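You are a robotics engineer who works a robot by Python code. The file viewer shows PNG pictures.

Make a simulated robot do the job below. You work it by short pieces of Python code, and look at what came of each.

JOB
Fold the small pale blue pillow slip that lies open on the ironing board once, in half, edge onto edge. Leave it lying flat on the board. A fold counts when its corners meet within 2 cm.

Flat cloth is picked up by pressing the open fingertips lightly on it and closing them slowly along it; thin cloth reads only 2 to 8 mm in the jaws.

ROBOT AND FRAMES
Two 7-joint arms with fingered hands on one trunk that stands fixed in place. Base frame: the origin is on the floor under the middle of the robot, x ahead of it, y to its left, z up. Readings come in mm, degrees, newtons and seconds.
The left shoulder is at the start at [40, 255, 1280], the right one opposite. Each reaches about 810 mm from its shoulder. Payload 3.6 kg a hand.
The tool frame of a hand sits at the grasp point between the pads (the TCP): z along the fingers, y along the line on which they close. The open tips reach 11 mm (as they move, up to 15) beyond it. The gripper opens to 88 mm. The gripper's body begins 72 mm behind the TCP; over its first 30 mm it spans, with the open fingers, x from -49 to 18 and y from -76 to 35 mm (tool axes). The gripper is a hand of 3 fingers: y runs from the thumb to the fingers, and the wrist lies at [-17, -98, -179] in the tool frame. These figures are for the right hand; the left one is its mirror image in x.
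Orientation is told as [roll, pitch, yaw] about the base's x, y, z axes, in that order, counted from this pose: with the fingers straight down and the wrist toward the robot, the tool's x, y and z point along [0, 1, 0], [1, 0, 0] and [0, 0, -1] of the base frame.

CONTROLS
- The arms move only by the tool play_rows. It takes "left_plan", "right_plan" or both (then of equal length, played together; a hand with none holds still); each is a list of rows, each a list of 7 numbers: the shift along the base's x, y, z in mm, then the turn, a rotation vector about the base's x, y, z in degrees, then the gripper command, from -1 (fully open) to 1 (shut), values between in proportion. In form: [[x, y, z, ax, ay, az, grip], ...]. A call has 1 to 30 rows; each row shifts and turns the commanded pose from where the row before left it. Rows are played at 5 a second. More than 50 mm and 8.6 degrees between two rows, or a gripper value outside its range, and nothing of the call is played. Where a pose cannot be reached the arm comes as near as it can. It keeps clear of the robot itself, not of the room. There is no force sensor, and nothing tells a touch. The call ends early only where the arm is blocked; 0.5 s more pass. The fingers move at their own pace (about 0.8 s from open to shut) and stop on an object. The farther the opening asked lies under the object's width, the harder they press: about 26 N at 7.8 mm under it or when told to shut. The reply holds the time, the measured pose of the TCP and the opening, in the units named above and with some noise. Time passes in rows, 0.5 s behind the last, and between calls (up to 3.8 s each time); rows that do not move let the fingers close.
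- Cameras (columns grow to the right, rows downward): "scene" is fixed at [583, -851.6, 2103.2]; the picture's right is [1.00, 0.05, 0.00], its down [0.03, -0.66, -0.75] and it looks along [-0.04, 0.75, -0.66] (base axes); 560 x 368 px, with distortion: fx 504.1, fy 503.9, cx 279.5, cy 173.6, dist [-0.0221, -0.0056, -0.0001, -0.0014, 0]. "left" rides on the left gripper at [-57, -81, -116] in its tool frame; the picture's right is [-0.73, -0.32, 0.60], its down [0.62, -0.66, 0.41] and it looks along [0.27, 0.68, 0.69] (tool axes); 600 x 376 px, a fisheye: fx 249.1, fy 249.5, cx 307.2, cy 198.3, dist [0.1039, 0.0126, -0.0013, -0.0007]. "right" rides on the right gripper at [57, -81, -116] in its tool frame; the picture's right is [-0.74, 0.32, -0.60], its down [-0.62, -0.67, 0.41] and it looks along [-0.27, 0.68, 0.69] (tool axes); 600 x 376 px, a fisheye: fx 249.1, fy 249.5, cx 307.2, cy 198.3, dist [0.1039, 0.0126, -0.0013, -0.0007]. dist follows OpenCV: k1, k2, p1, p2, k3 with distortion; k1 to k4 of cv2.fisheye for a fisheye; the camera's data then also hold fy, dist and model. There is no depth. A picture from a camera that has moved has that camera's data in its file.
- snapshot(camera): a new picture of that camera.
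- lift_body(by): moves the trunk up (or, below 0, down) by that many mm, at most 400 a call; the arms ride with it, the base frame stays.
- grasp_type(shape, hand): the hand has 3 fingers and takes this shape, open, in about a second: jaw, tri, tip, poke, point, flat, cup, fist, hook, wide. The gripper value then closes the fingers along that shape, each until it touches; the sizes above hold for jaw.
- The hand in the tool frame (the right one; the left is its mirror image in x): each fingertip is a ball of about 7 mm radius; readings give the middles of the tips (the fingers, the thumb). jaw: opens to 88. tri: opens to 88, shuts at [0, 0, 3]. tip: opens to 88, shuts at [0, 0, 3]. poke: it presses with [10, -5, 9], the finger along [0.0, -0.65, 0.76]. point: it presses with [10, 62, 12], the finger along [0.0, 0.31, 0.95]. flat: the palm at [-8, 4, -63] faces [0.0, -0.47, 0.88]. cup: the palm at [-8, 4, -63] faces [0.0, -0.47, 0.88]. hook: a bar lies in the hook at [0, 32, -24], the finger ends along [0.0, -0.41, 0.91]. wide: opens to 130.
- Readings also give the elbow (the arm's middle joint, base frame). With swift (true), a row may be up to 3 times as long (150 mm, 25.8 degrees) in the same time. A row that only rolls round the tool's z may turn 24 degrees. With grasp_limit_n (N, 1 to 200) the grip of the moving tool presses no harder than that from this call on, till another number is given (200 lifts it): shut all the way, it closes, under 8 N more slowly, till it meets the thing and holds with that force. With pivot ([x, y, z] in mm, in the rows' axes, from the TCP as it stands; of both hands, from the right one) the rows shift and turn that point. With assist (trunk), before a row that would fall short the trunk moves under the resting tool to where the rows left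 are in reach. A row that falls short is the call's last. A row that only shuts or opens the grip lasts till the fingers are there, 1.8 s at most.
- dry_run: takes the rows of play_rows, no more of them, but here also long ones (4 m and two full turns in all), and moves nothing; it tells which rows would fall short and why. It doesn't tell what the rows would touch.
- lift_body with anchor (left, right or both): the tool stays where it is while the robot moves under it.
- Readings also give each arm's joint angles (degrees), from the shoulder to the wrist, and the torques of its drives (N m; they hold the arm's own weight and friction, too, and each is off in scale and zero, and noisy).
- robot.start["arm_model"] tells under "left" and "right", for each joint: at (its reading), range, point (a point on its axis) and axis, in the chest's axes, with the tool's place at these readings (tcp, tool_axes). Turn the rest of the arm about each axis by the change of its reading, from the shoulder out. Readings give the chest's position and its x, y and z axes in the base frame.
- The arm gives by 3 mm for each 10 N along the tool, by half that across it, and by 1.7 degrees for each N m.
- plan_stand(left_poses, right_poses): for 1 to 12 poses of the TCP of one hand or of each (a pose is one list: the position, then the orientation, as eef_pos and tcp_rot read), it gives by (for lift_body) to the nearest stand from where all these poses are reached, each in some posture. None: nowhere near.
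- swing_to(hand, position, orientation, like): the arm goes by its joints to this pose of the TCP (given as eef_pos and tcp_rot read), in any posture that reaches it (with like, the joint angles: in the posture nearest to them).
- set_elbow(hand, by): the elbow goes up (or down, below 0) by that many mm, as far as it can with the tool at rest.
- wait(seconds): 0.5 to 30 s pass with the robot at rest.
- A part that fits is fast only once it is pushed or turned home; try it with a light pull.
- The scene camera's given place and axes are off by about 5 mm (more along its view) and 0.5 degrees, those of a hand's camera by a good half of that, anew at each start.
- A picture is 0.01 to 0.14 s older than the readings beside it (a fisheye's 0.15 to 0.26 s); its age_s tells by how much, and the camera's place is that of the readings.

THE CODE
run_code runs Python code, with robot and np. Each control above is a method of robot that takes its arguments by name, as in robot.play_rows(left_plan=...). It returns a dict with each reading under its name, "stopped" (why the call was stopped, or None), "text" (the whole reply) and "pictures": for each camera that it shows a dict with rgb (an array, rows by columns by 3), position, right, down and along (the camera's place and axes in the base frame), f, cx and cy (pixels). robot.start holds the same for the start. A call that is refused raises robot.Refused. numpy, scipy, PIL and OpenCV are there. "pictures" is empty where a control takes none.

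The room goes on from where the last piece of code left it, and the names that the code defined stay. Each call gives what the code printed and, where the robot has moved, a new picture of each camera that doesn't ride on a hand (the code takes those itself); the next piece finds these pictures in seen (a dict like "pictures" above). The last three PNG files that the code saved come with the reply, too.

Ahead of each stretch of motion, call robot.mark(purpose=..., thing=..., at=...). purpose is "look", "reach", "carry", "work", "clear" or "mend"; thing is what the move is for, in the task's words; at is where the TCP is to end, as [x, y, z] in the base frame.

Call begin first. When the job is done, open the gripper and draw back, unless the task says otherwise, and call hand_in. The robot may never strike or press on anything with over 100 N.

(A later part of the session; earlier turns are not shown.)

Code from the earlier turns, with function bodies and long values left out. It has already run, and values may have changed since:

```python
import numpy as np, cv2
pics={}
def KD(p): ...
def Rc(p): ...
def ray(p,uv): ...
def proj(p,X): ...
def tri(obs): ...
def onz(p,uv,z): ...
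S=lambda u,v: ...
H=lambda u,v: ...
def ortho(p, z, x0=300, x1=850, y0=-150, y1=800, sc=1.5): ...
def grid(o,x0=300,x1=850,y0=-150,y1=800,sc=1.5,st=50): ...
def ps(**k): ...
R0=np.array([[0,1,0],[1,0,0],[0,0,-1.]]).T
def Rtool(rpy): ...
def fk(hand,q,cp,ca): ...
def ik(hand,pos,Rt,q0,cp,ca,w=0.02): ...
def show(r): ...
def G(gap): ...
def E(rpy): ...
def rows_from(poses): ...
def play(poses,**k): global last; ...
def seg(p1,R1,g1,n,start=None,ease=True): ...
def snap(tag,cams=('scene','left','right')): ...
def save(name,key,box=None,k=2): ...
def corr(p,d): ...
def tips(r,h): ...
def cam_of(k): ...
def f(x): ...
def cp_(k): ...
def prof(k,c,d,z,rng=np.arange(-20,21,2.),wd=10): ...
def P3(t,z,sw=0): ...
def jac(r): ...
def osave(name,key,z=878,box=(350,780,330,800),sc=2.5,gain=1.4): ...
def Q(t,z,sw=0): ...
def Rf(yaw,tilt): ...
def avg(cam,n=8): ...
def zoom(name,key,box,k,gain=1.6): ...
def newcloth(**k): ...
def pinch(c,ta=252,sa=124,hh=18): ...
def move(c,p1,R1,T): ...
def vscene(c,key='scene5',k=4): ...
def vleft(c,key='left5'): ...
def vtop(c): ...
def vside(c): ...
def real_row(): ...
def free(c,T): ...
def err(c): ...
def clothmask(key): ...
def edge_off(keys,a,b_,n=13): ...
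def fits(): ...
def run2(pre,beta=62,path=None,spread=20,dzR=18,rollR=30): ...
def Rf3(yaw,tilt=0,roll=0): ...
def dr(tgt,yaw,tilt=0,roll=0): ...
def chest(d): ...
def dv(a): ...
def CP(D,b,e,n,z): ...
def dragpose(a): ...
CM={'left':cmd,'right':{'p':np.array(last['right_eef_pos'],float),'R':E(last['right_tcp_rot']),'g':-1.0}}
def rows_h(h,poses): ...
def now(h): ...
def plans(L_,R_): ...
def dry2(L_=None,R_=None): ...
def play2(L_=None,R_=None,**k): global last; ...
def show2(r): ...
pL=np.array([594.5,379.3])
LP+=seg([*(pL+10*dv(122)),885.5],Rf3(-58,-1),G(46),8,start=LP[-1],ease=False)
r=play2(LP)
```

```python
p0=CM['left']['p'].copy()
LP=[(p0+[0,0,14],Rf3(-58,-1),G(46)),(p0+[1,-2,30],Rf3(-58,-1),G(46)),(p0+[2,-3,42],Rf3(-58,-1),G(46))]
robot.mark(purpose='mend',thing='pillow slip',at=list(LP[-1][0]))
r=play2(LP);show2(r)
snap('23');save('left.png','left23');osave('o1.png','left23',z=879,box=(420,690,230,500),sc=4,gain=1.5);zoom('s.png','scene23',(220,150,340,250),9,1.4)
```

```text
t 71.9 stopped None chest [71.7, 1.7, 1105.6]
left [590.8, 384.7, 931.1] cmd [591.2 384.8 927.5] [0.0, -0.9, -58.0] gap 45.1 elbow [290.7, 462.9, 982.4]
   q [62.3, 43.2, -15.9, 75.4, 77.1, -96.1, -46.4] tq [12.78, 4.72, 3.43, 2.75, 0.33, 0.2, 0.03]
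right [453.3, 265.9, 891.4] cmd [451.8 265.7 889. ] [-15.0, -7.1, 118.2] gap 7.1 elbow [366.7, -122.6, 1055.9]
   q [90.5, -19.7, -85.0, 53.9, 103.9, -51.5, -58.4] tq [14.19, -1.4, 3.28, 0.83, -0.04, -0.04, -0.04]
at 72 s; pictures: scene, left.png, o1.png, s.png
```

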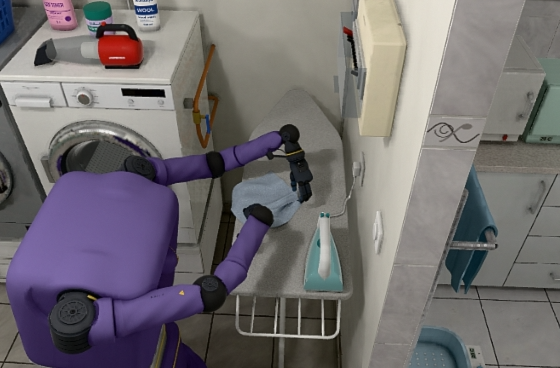

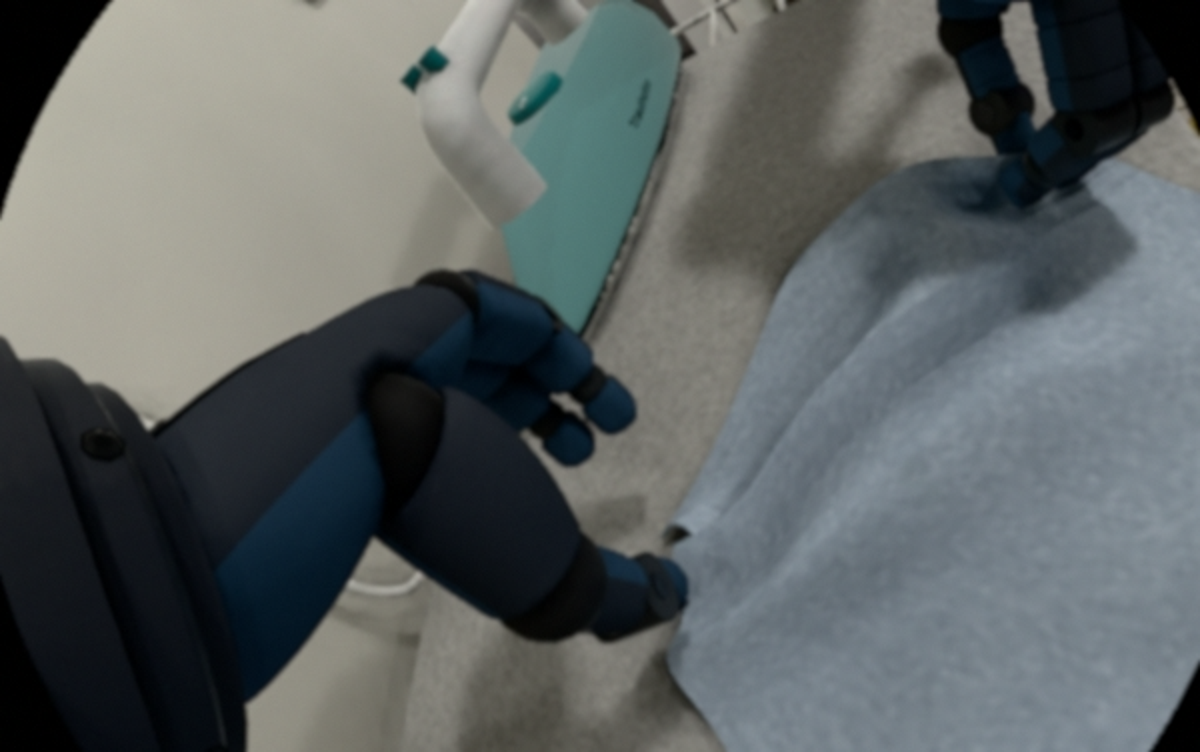

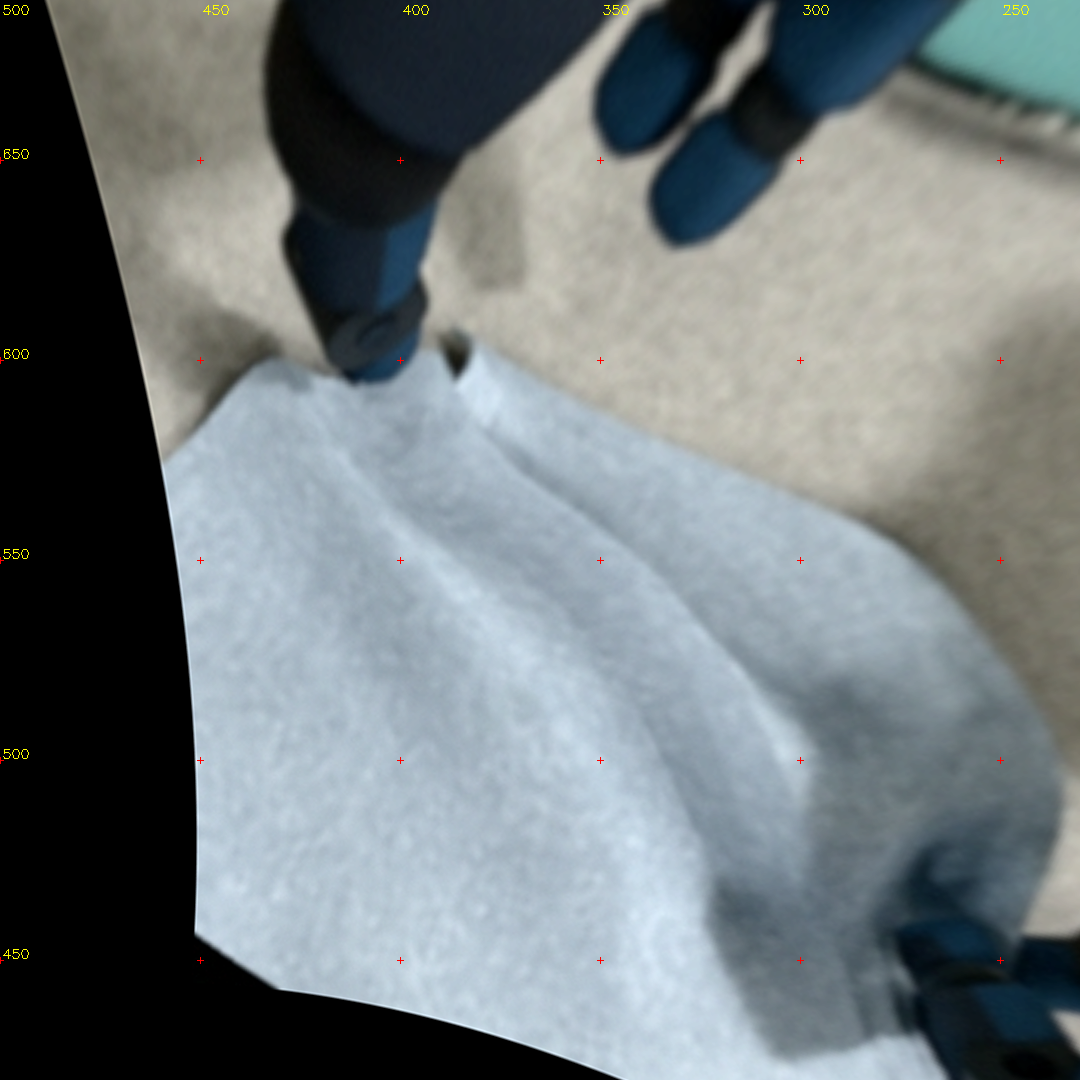

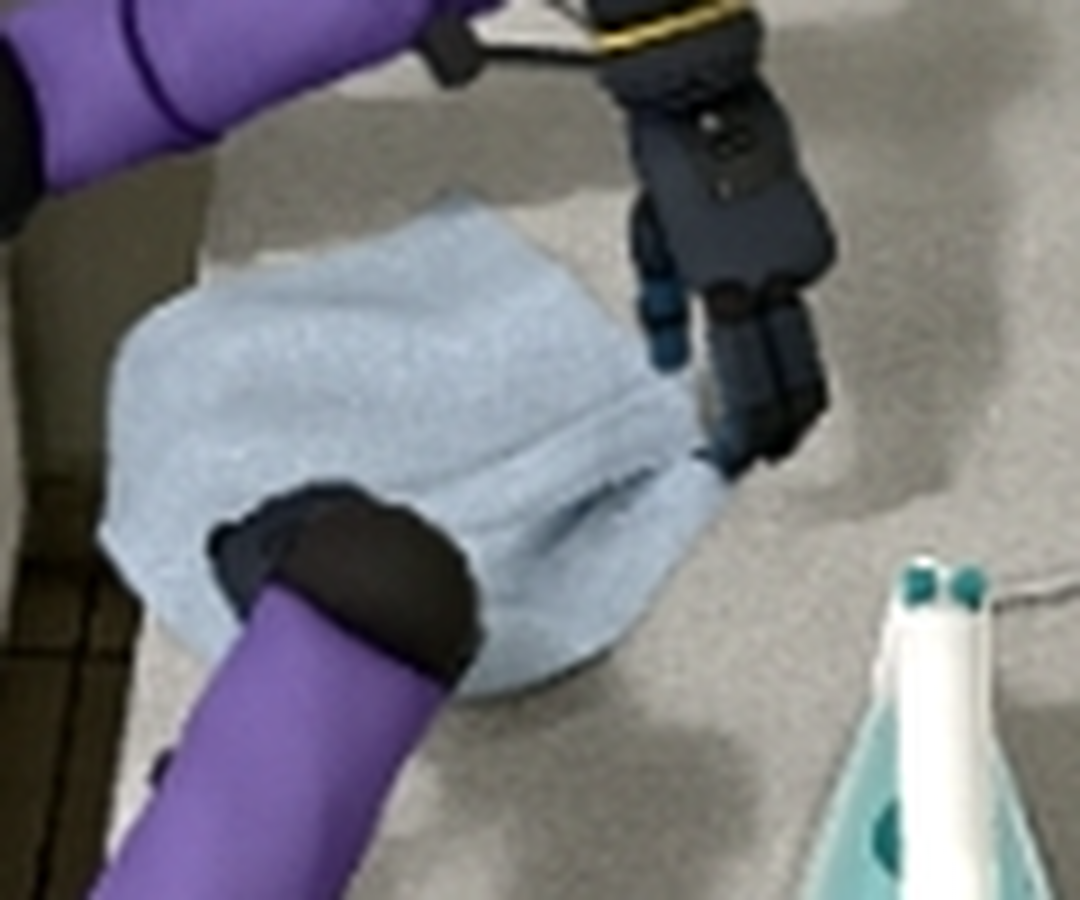

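```python
pics['left23b']=avg('left',3)
zoom('z.png','left23b',(305,220,405,350),9,2.0);save('right.png','right23')
```

```text
at 72 s; pictures: z.png, right.png
```

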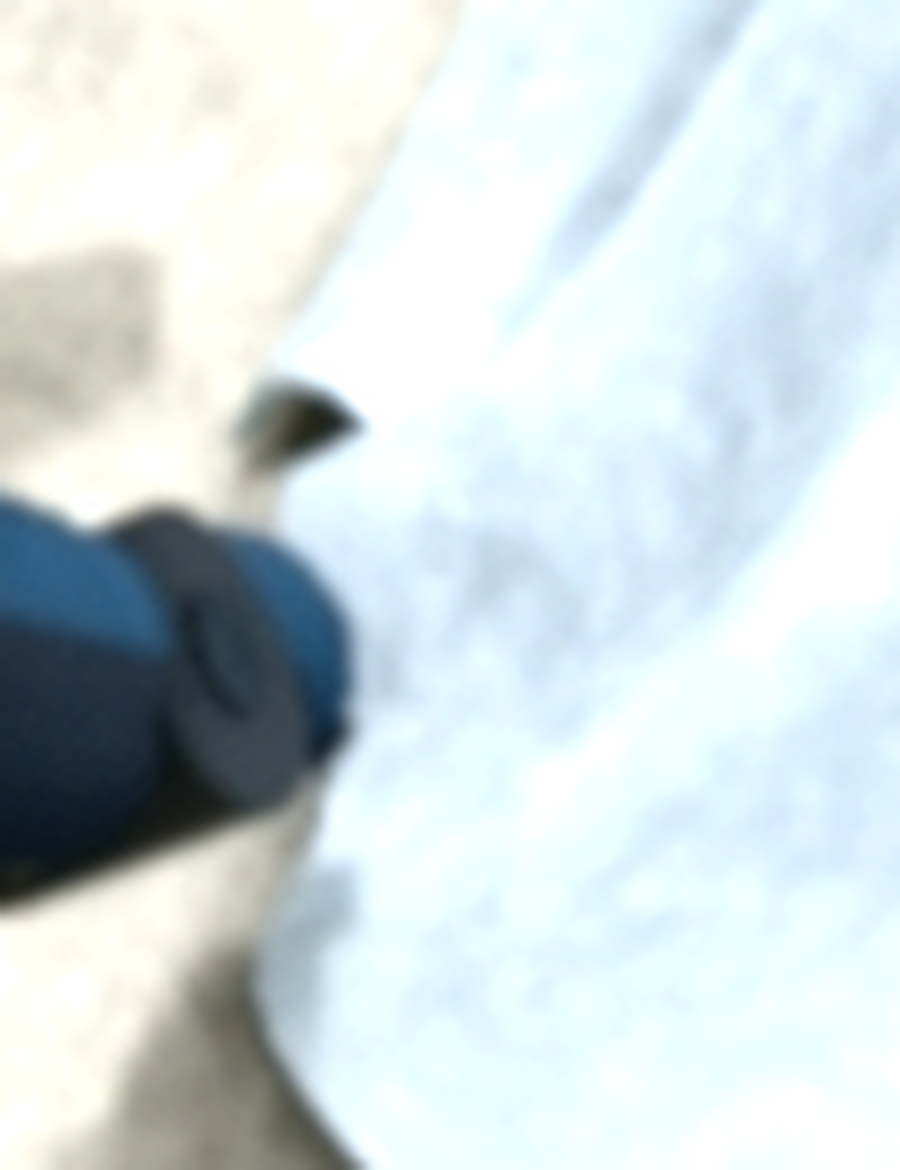

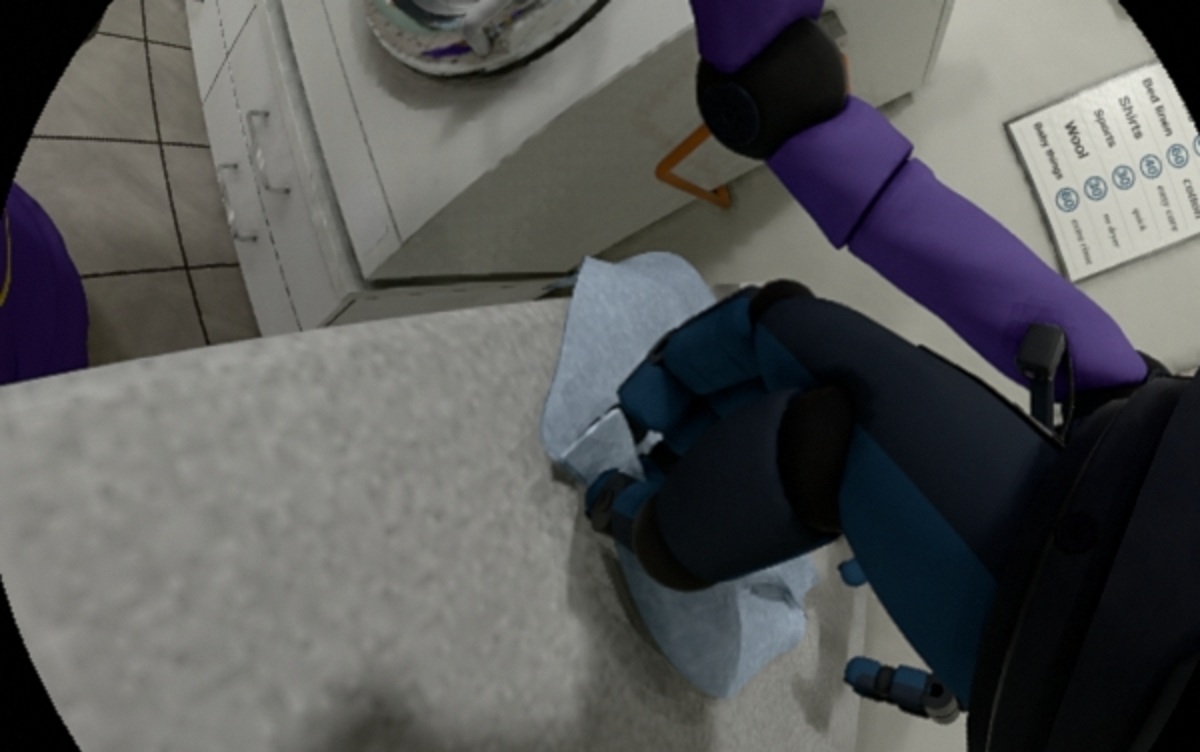

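```python
pics['right23b']=avg('right',3)
zoom('z.png','right23b',(340,260,440,360),10,1.7);zoom('z2.png','left23b',(305,220,405,350),8,1.35)
```

```text
at 72 s; pictures: z.png, z2.png
```

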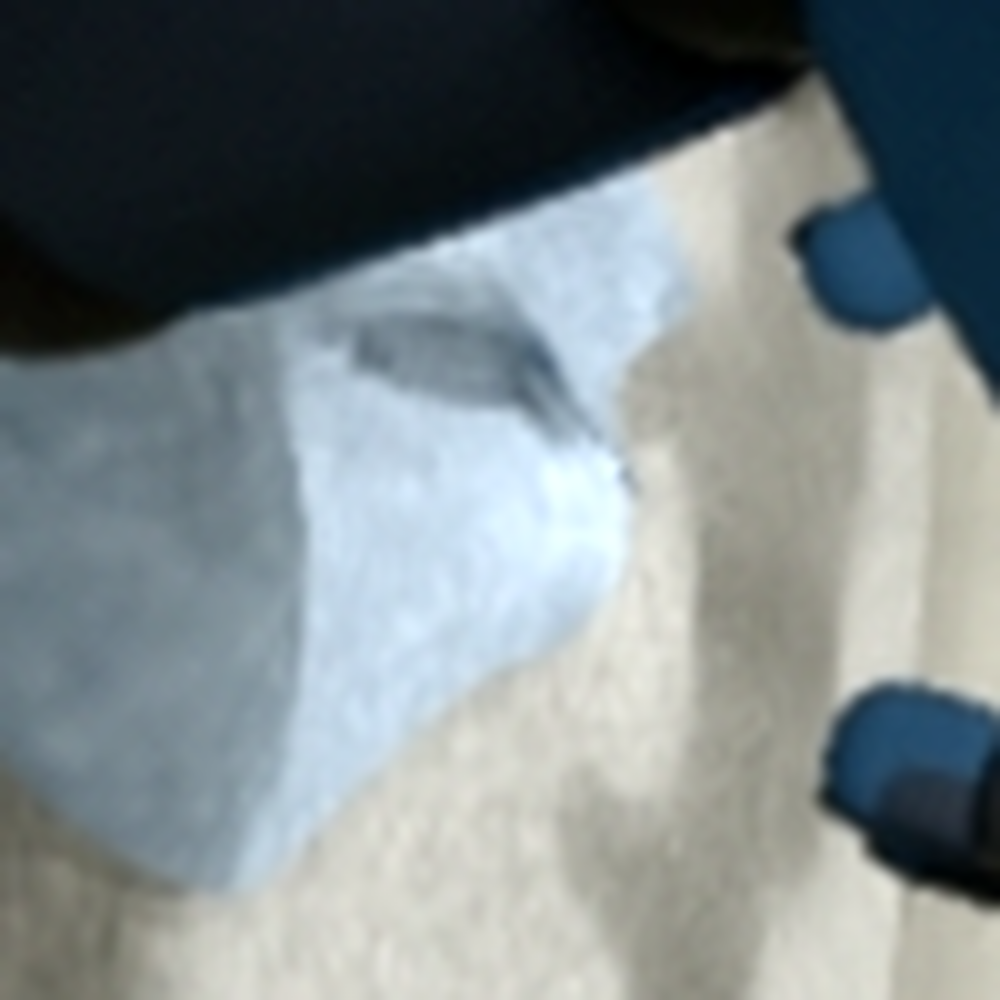

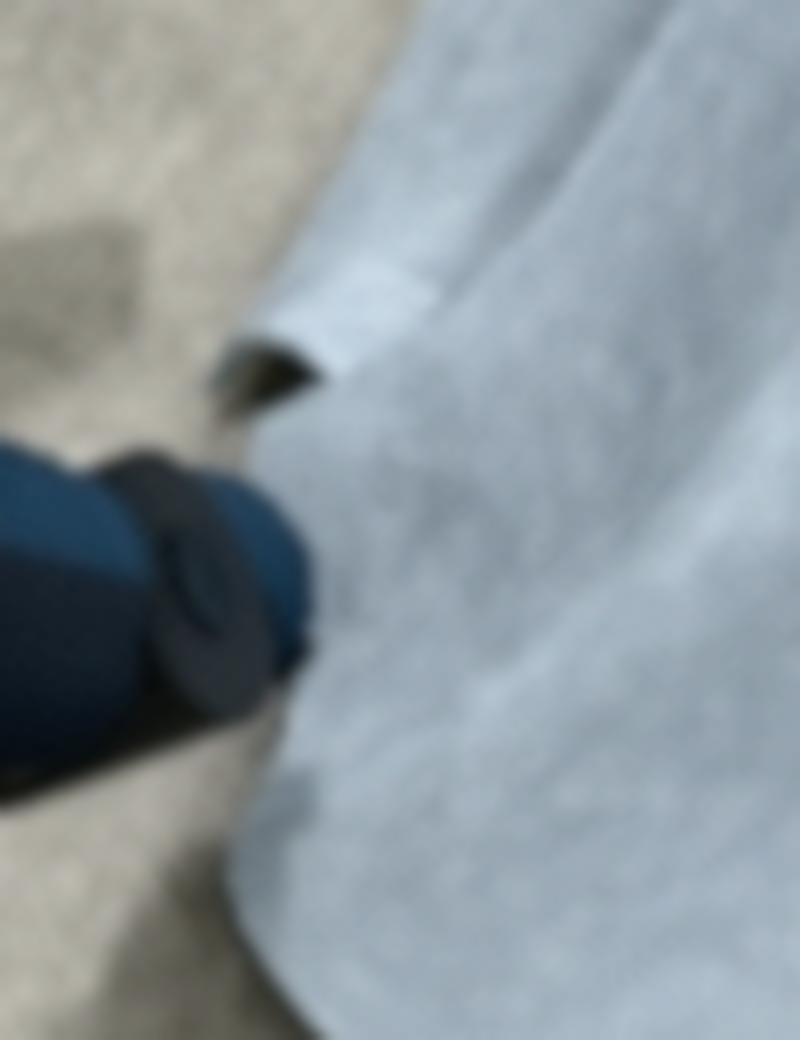

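```python
l_,r_=cp_('left23b'),cp_('right23b')
print(tri([(l_,(331.9,268.1)),(r_,(403.2,309))]),tri([(l_,(336.9,262.5)),(r_,(402.5,307))]),tri([(l_,(333.7,329)),(r_,(409.3,289))]))
for uv in [(332,268),(337,262),(345,246),(358,222),(372,190)]: print(uv,onz(l_,uv,880).round(),onz(l_,uv,890).round())
osave('o2.png','right23b',z=880,box=(480,690,230,450),sc=4,gain=1.5)
```

```text
(array([592.8, 392. , 893.5]), array([3.9, 3.9])) (array([588. , 388.5, 894.8]), array([4.2, 4.2])) (array([588.6, 431.9, 895.2]), array([1.1, 1.1]))
(332, 268) [606. 387. 880.] [599. 389. 890.]
(337, 262) [602. 382. 880.] [596. 385. 890.]
(345, 246) [596. 370. 880.] [590. 373. 890.]
(358, 222) [586. 351. 880.] [580. 356. 890.]
(372, 190) [574. 325. 880.] [569. 331. 890.]
at 72 s; pictures: o2.png
```

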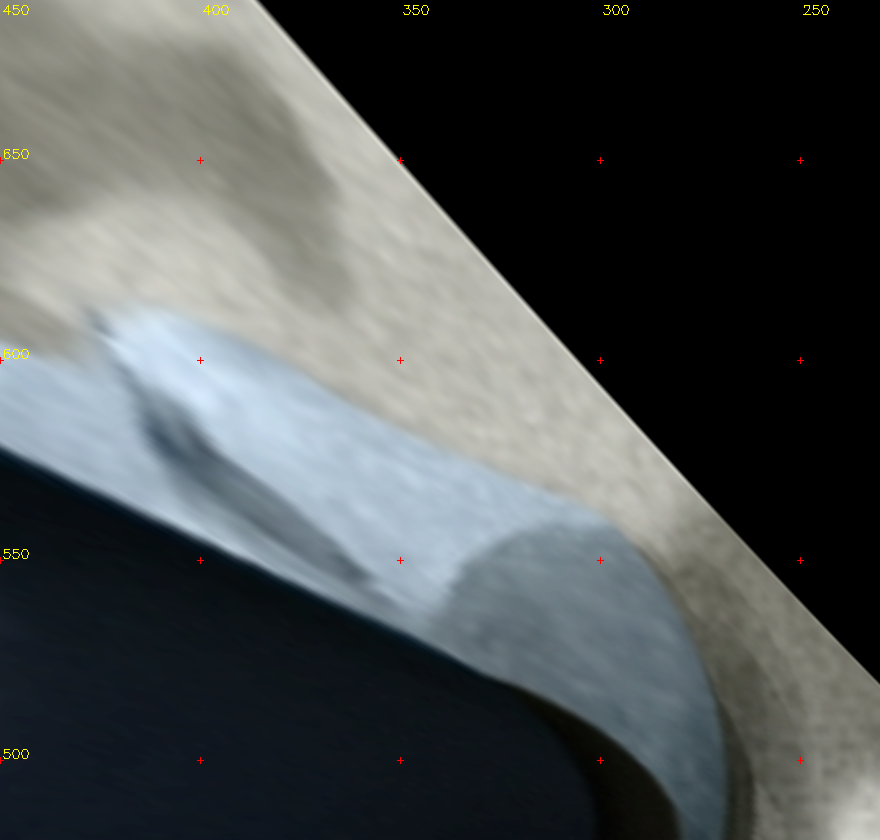

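```python
def at_tip(X,R,loc=(0,30,3)): return np.array(X,float)-R.as_matrix()@R0@np.array(loc)
R1,R2=Rf3(-35,18),Rf3(-55,18)
LP=seg(at_tip([578,366,905],R1),R1,G(45),4,start=now('left'),ease=False)
LP+=seg(at_tip([578,366,884],R1),R1,G(45),4,start=LP[-1],ease=False)
LP+=seg(at_tip([610,333,884],R2),R2,G(45),6,start=LP[-1],ease=False)
LP+=seg(at_tip([610,333,905],R2),R2,G(45),2,start=LP[-1],ease=False)
LP+=seg([597,373,920],Rf3(-56,1),G(70),3,start=LP[-1],ease=False)
dry2(LP)
robot.mark(purpose='mend',thing='pillow slip',at=[597,373,920])
r=play2(LP);show2(r)
snap('24');save('left.png','left24');osave('o1.png','left24',z=879,box=(420,690,230,500),sc=4,gain=1.5);zoom('z.png','right24',(330,250,500,376),7,1.5)
```

```text
every row is in reach
left fingertips at the last pose, as now bent (base frame): [[605.0, 341.0, 919.0], [621.0, 353.0, 919.0], [578.0, 398.0, 922.0]]
t 76.2 stopped None chest [71.8, 1.7, 1105.6]
left [596.7, 373.7, 924.1] cmd [597. 373. 920.] [-0.1, 0.7, -56.1] gap 70.7 elbow [291.4, 455.2, 982.3]
   q [62.7, 42.0, -17.8, 75.9, 74.7, -95.1, -43.4] tq [13.43, 4.5, 3.79, 2.72, 0.4, 0.28, 0.13]
right [453.4, 265.8, 891.4] cmd [451.8 265.7 889. ] [-15.0, -7.2, 118.2] gap 7.1 elbow [366.7, -122.6, 1055.9]
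   q [90.5, -19.7, -85.0, 53.9, 103.9, -51.5, -58.4] tq [13.23, -1.82, 3.28, 0.26, -0.07, -0.07, -0.14]
at 76 s; pictures: scene, left.png, o1.png, z.png
```

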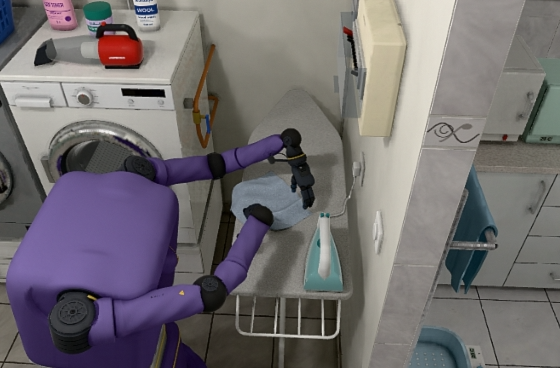

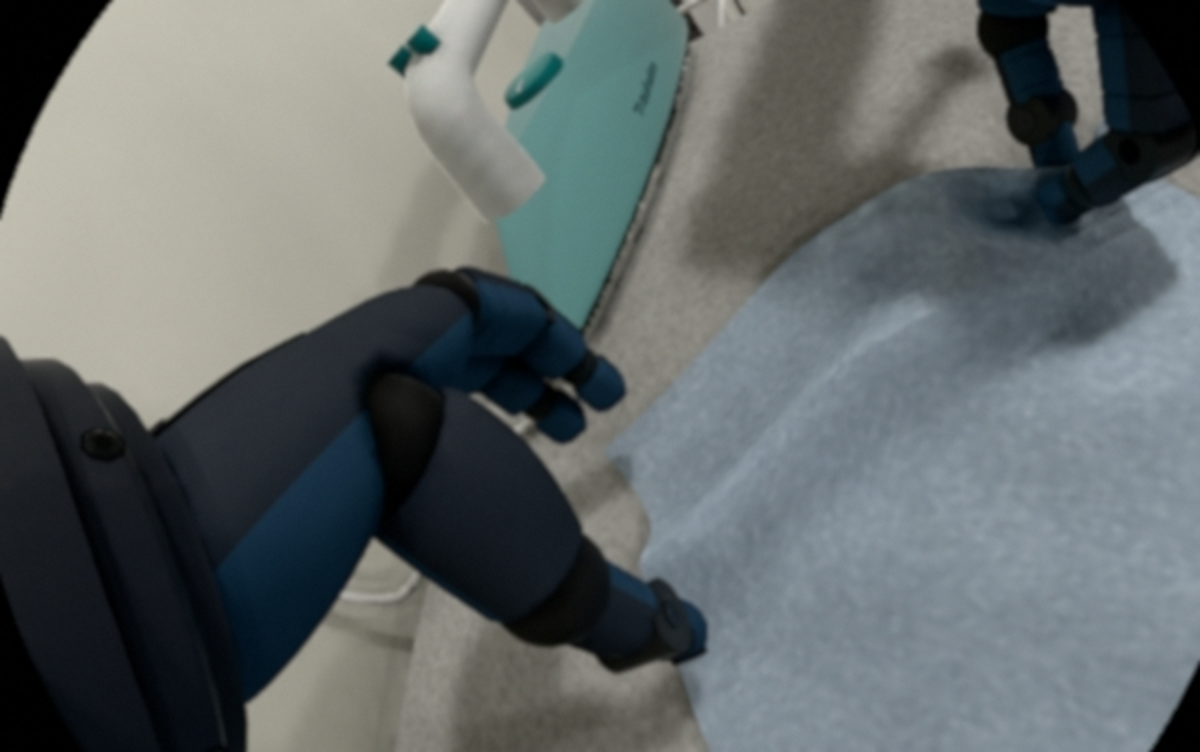

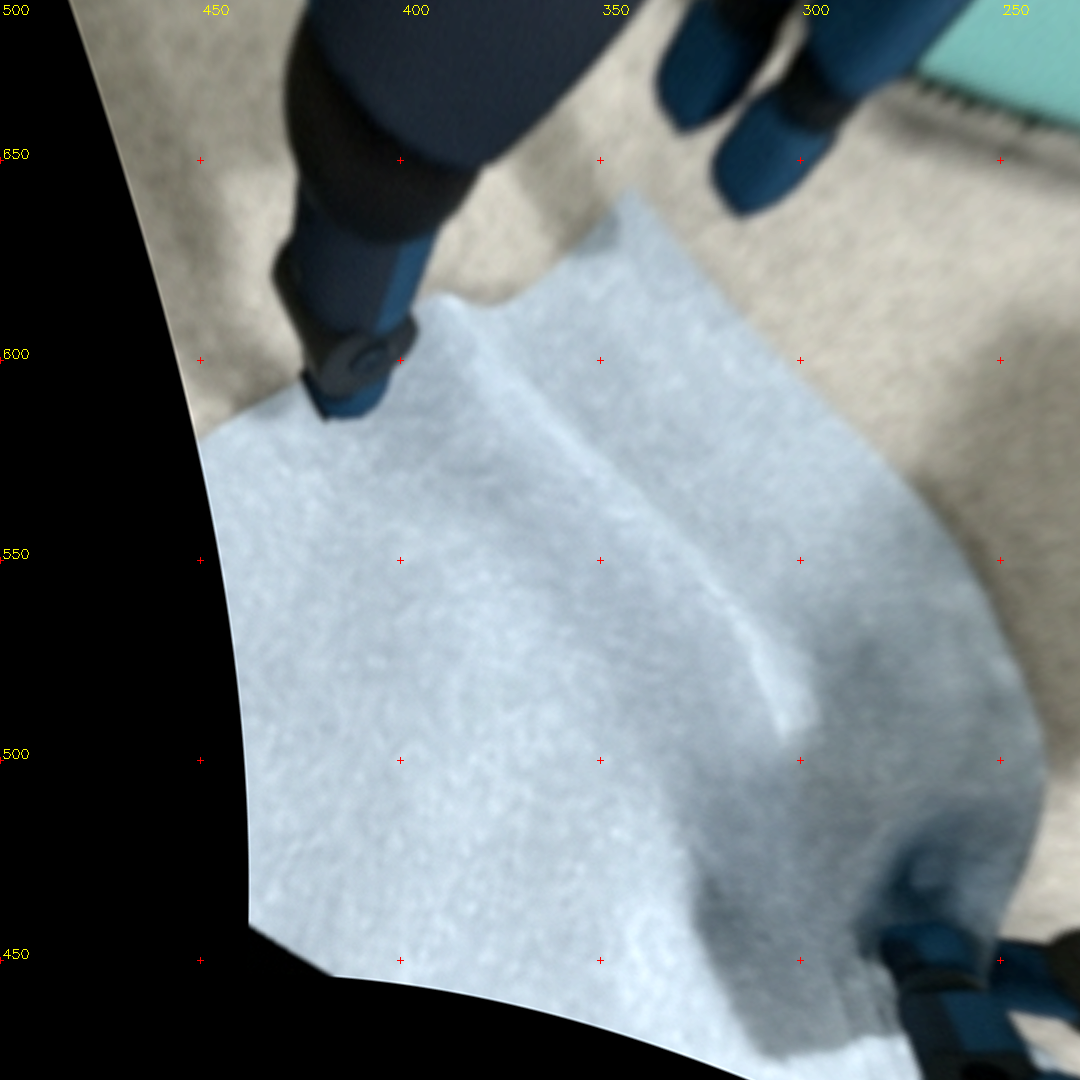

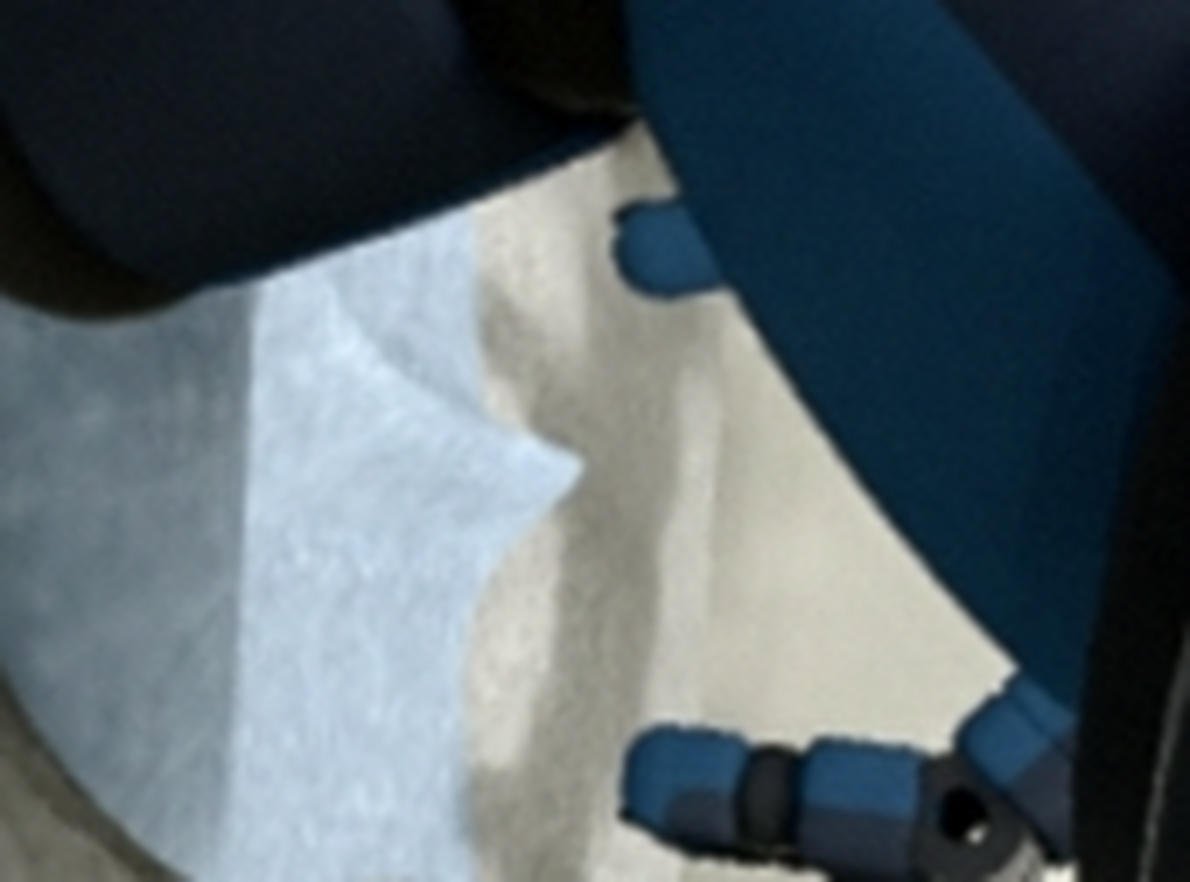

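```python
l_,r_=cp_('left24'),cp_('right24')
print(tri([(l_,H(643,558)),(r_,(330+582/7,250+465/7))]))
for uv in [(609,452),(648,518),(690,670),(715,750),(680,378),(745,305)]: print(uv,onz(l_,H(*uv),879).round(1))
```

```text
(array([600.6, 391.1, 900.4]), array([0.1, 0.1]))
(609, 452) [639.9 343.3 879. ]
(648, 518) [615.1 372.7 879. ]
(690, 670) [590.  426.1 879. ]
(715, 750) [577.6 450.2 879. ]
(680, 378) [607.  312.7 879. ]
(745, 305) [577.7 283.2 879. ]
at 76 s; pictures: none, as the robot has not moved
```

```python
F0=np.array([637.0,326.5]);locF=(0,41.5,3)
R1,R2=Rf3(-50,13),Rf3(-50,1.3)
LP=seg(at_tip([*F0,896],R1,locF),R1,G(68),3,start=now('left'),ease=False)
LP+=seg(at_tip([*F0,881.5],R1,locF),R1,G(68),3,start=LP[-1],ease=False)
for tl in (10,7,4,1.3): LP.append((at_tip([*F0,880.5],Rf3(-50,tl),locF),Rf3(-50,tl),G(68)))
print(LP[-1][0]);dry2(LP)
robot.mark(purpose='reach',thing='pillow slip',at=list(LP[-1][0]))
r=play2(LP);show2(r);print(tips(r,'left').round(1))
snap('25',('left','right'));save('left.png','left25');zoom('z.png','right25',(330,250,500,376),7,1.5)
```

```text
[610.37492968 358.23052321 884.44075217]
every row is in reach
left fingertips at the last pose, as now bent (base frame): [[628.0, 319.0, 883.0], [644.0, 332.0, 883.0], [581.0, 391.0, 887.0]]
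t 78.7 stopped None chest [71.2, 1.4, 1105.7]
left [609.8, 357.4, 891.5] cmd [610.4 358.2 884.4] [0.2, 1.0, -50.1] gap 68.7 elbow [290.0, 446.9, 964.2]
   q [59.2, 40.2, -19.1, 76.9, 70.1, -88.7, -38.5] tq [10.45, 3.9, 1.84, 1.82, -0.2, -0.08, 0.0]
right [453.9, 264.5, 892.4] cmd [451.8 265.7 889. ] [-15.0, -7.1, 118.2] gap 6.9 elbow [366.7, -122.6, 1055.9]
   q [90.5, -19.8, -84.9, 53.7, 103.8, -51.5, -58.6] tq [13.63, -1.99, 3.32, 0.7, 0.24, -0.14, -0.01]
[[628.5 320.4 887. ]
 [643.3 332.7 887.6]
 [583.3 389.3 889. ]]
at 79 s; pictures: scene, left.png, z.png
```

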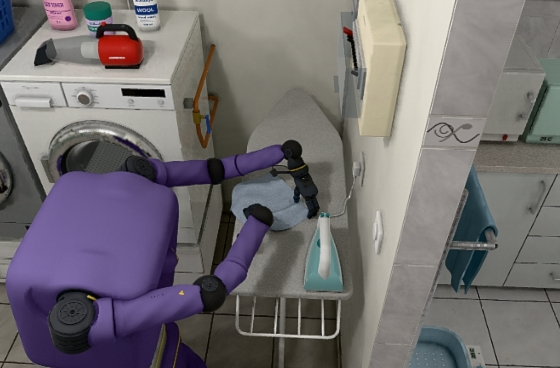

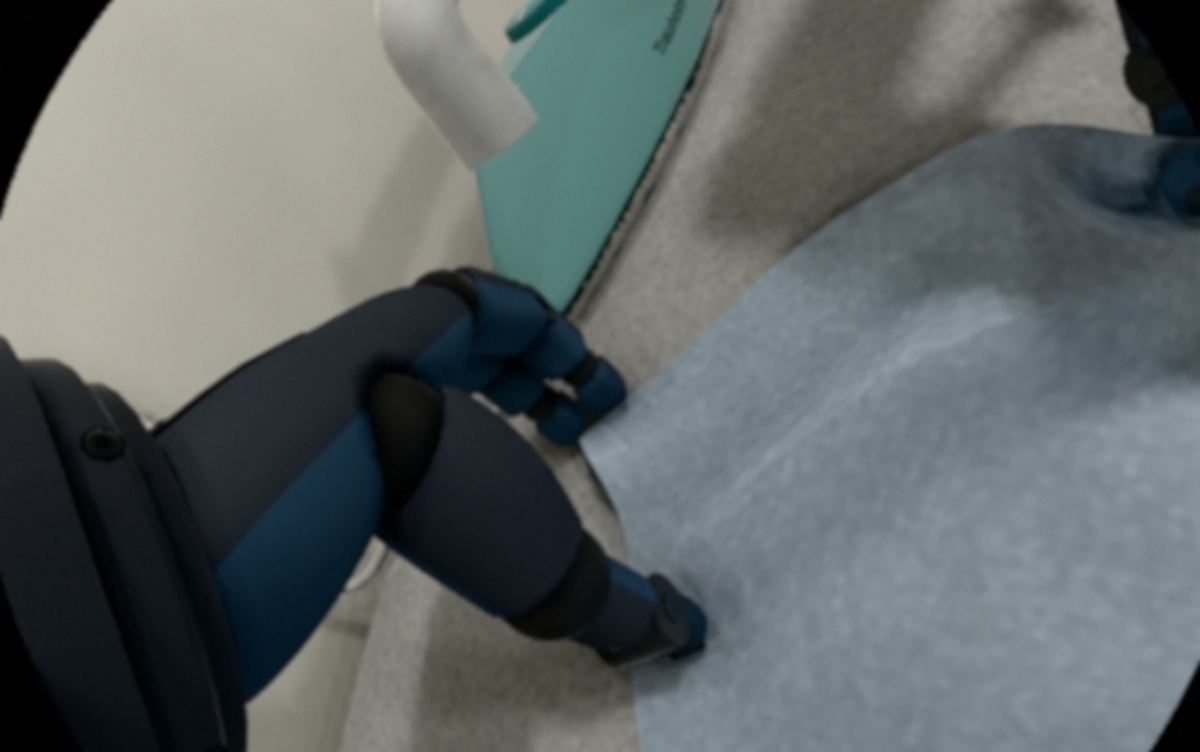

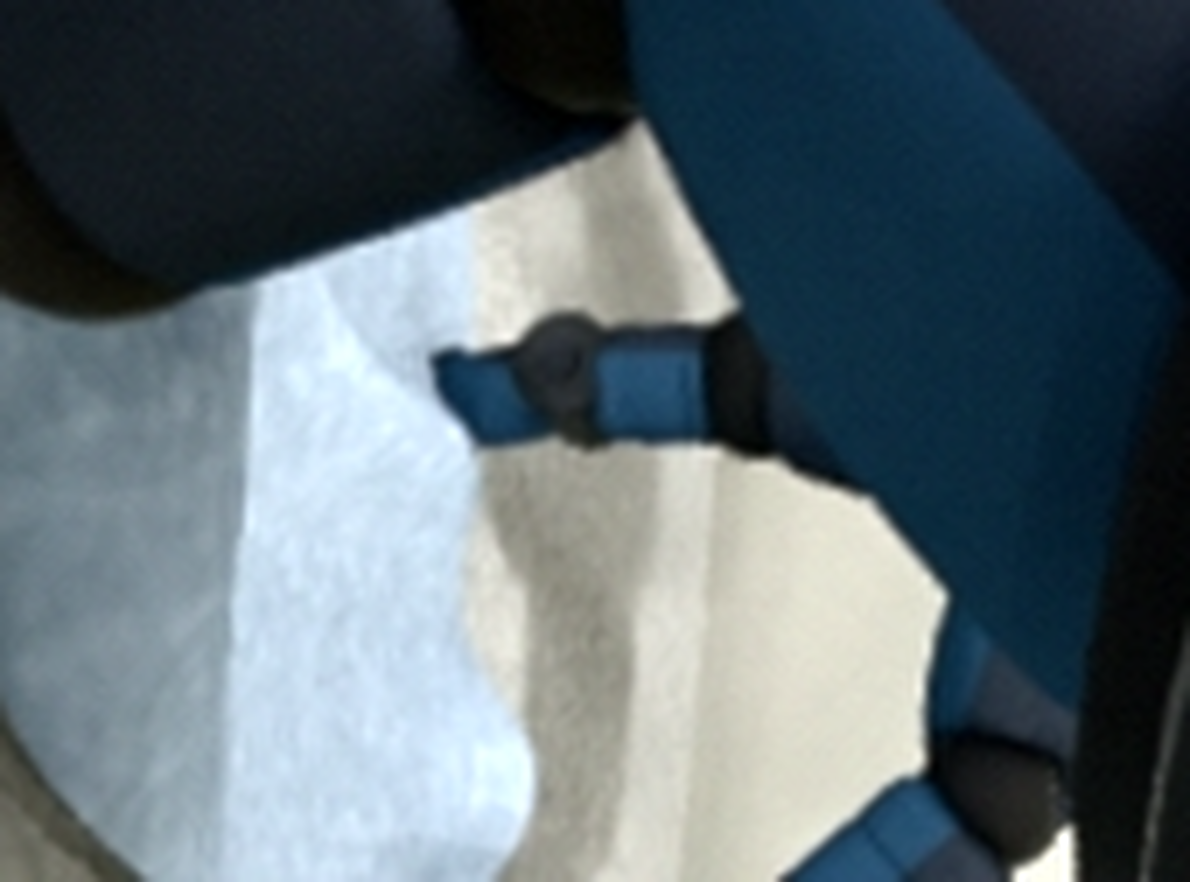

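```python
p0=CM['left']['p'].copy();d3=np.r_[dv(130),0]
robot.mark(purpose='work',thing='pillow slip',at=list(p0+d3*20))
LP=seg(p0+d3*10+[0,0,1.5],Rf3(-50,1),G(36),7,start=now('left'),ease=False)
r=play2(LP);show2(r);print(tips(r,'left').round(1))
snap('26',('left','right'));save('left.png','left26');zoom('z.png','right26',(330,250,500,376),7,1.5)
```

```text
t 80.6 stopped None chest [71.3, 1.6, 1105.6]
left [604.5, 366.5, 891.2] cmd [603.9 365.9 885.9] [0.0, 0.9, -49.9] gap 33.7 elbow [288.2, 453.1, 962.6]
   q [58.1, 41.4, -18.2, 77.9, 71.0, -89.0, -38.6] tq [10.97, 4.42, 2.69, 2.81, 0.23, 0.26, 0.1]
right [453.6, 265.0, 892.4] cmd [451.8 265.7 889. ] [-15.0, -7.1, 118.2] gap 6.9 elbow [366.7, -122.6, 1055.9]
   q [90.5, -19.8, -84.9, 53.7, 103.8, -51.5, -58.5] tq [14.0, -1.78, 3.41, 0.92, 0.19, -0.13, -0.04]
[[611.8 342.8 888.4]
 [626.9 355.9 886.9]
 [591.  382.6 889.6]]
at 81 s; pictures: scene, left.png, z.png
```

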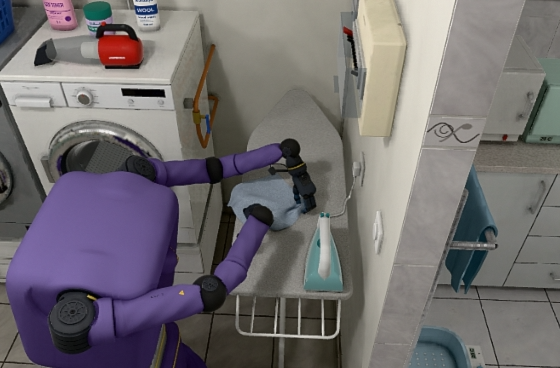

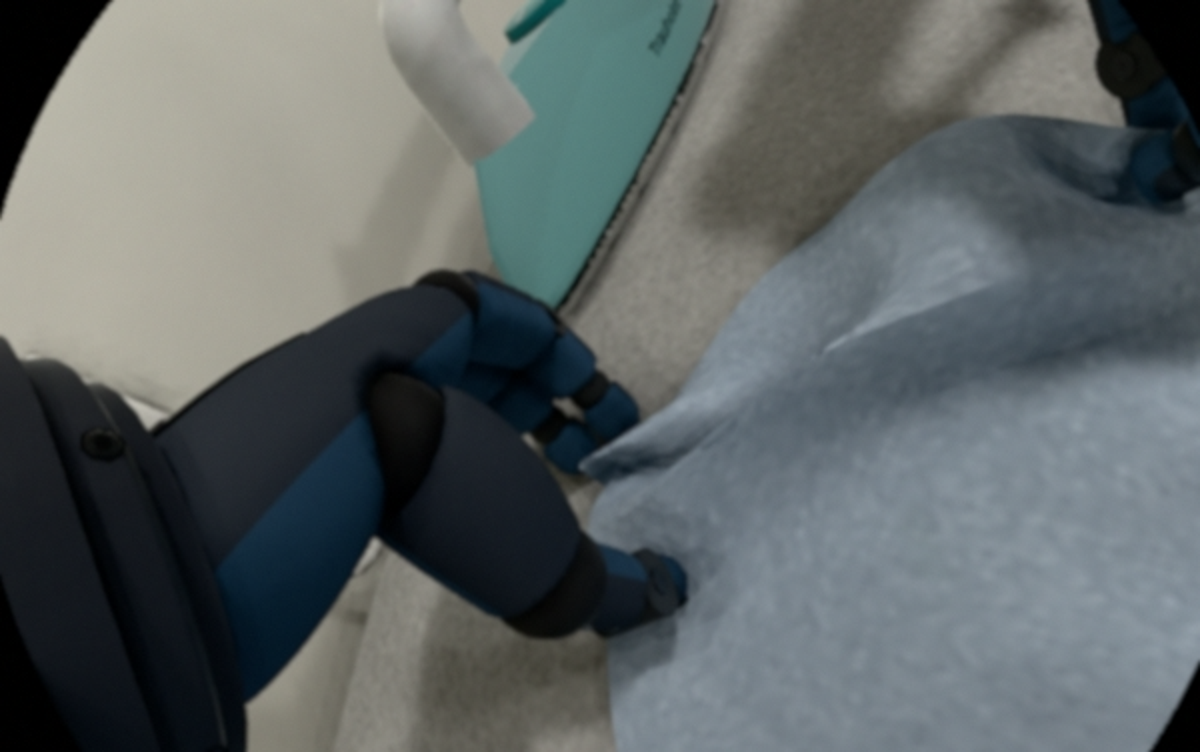

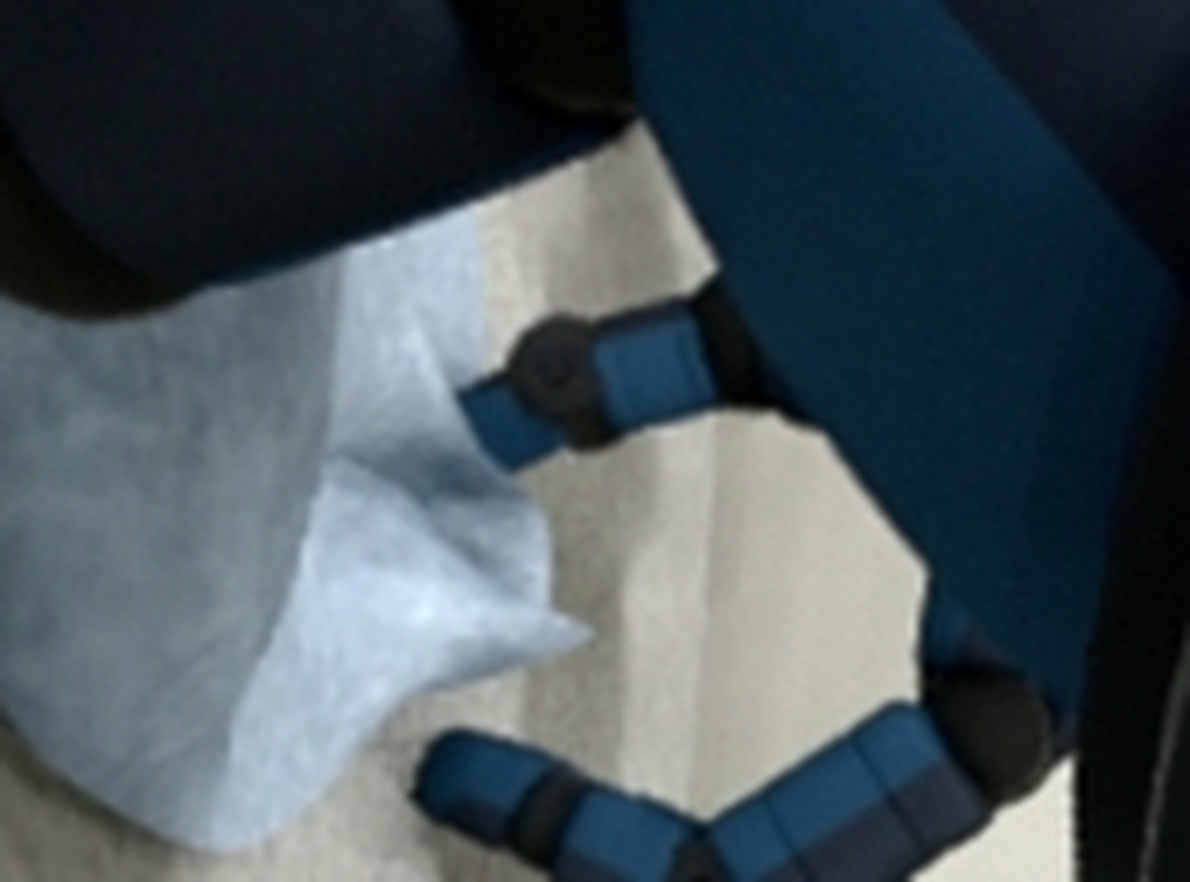

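```python
pics['left26']=avg('left',3);pics['right26']=avg('right',3)
l_,r_=cp_('left26'),cp_('right26')
print('tip',tri([(l_,H(580,465)),(r_,(330+595/7,250+632/7))]))
print('ridge',tri([(l_,H(590,520)),(r_,(330+550/7,250+530/7))]))
zoom('z.png','left26',(265,170,395,320),7,1.8);zoom('z2.png','right26',(360,280,440,376),11,1.4)
```

```text
tip (array([609. , 361.4, 903.3]), array([0.8, 0.8]))
ridge (array([602.8, 376.9, 897.6]), array([1.1, 1.1]))
at 81 s; pictures: z.png, z2.png
```

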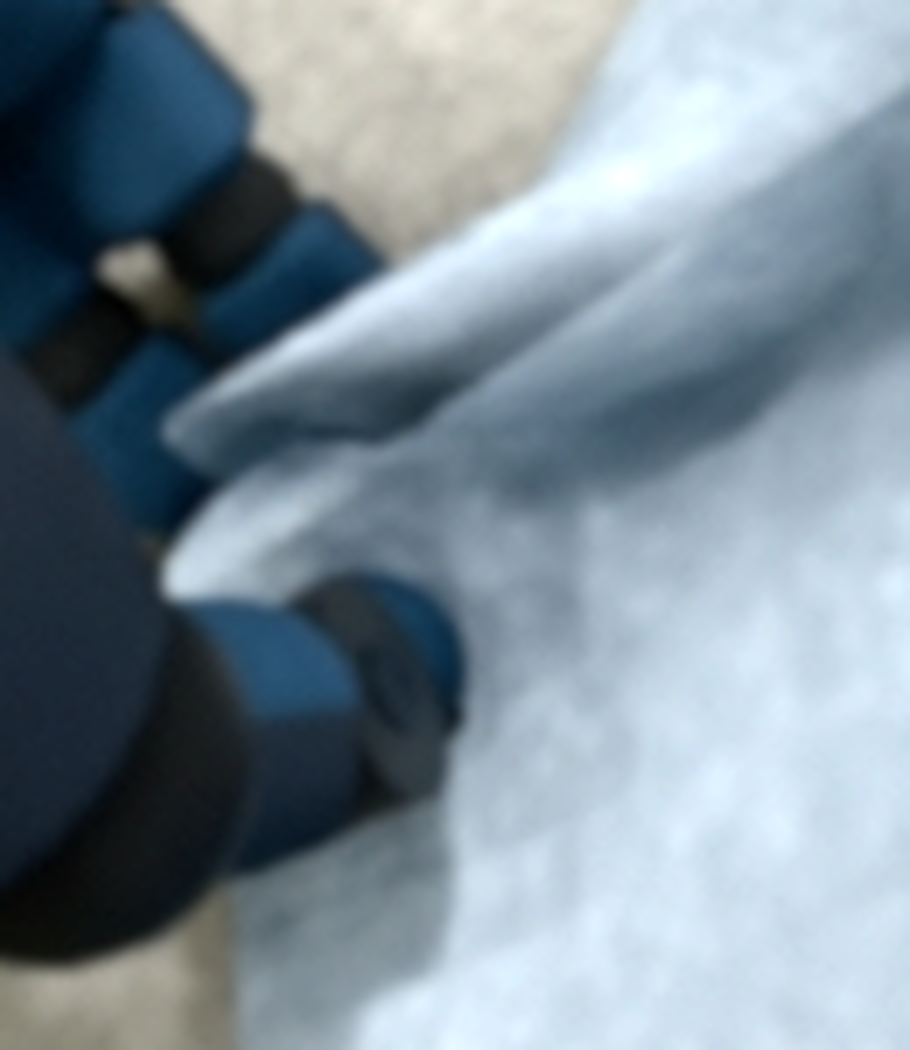

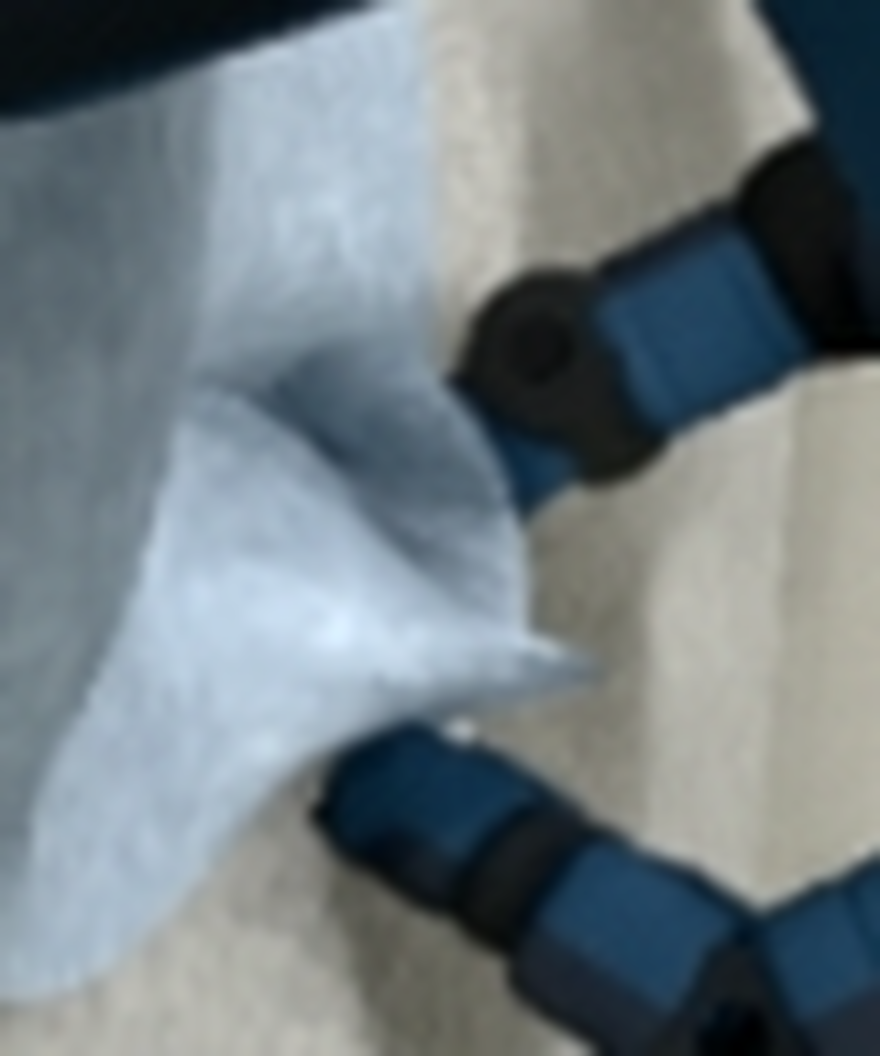

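```python
print(robot.dry_run(left_plan=[[0,0,0,0,0,0,G(36)]])['text'])
snap('26c',('left','right'));zoom('z.png','left26c',(265,170,395,320),7,1.8);zoom('z2.png','right26c',(360,280,440,376),11,1.4)
```

```text
every row is in reach
left fingertips at the last pose, as now bent (base frame): [[607.0, 345.0, 886.0], [623.0, 358.0, 886.0], [594.0, 376.0, 889.0]]
at 81 s; pictures: scene, z.png, z2.png
```

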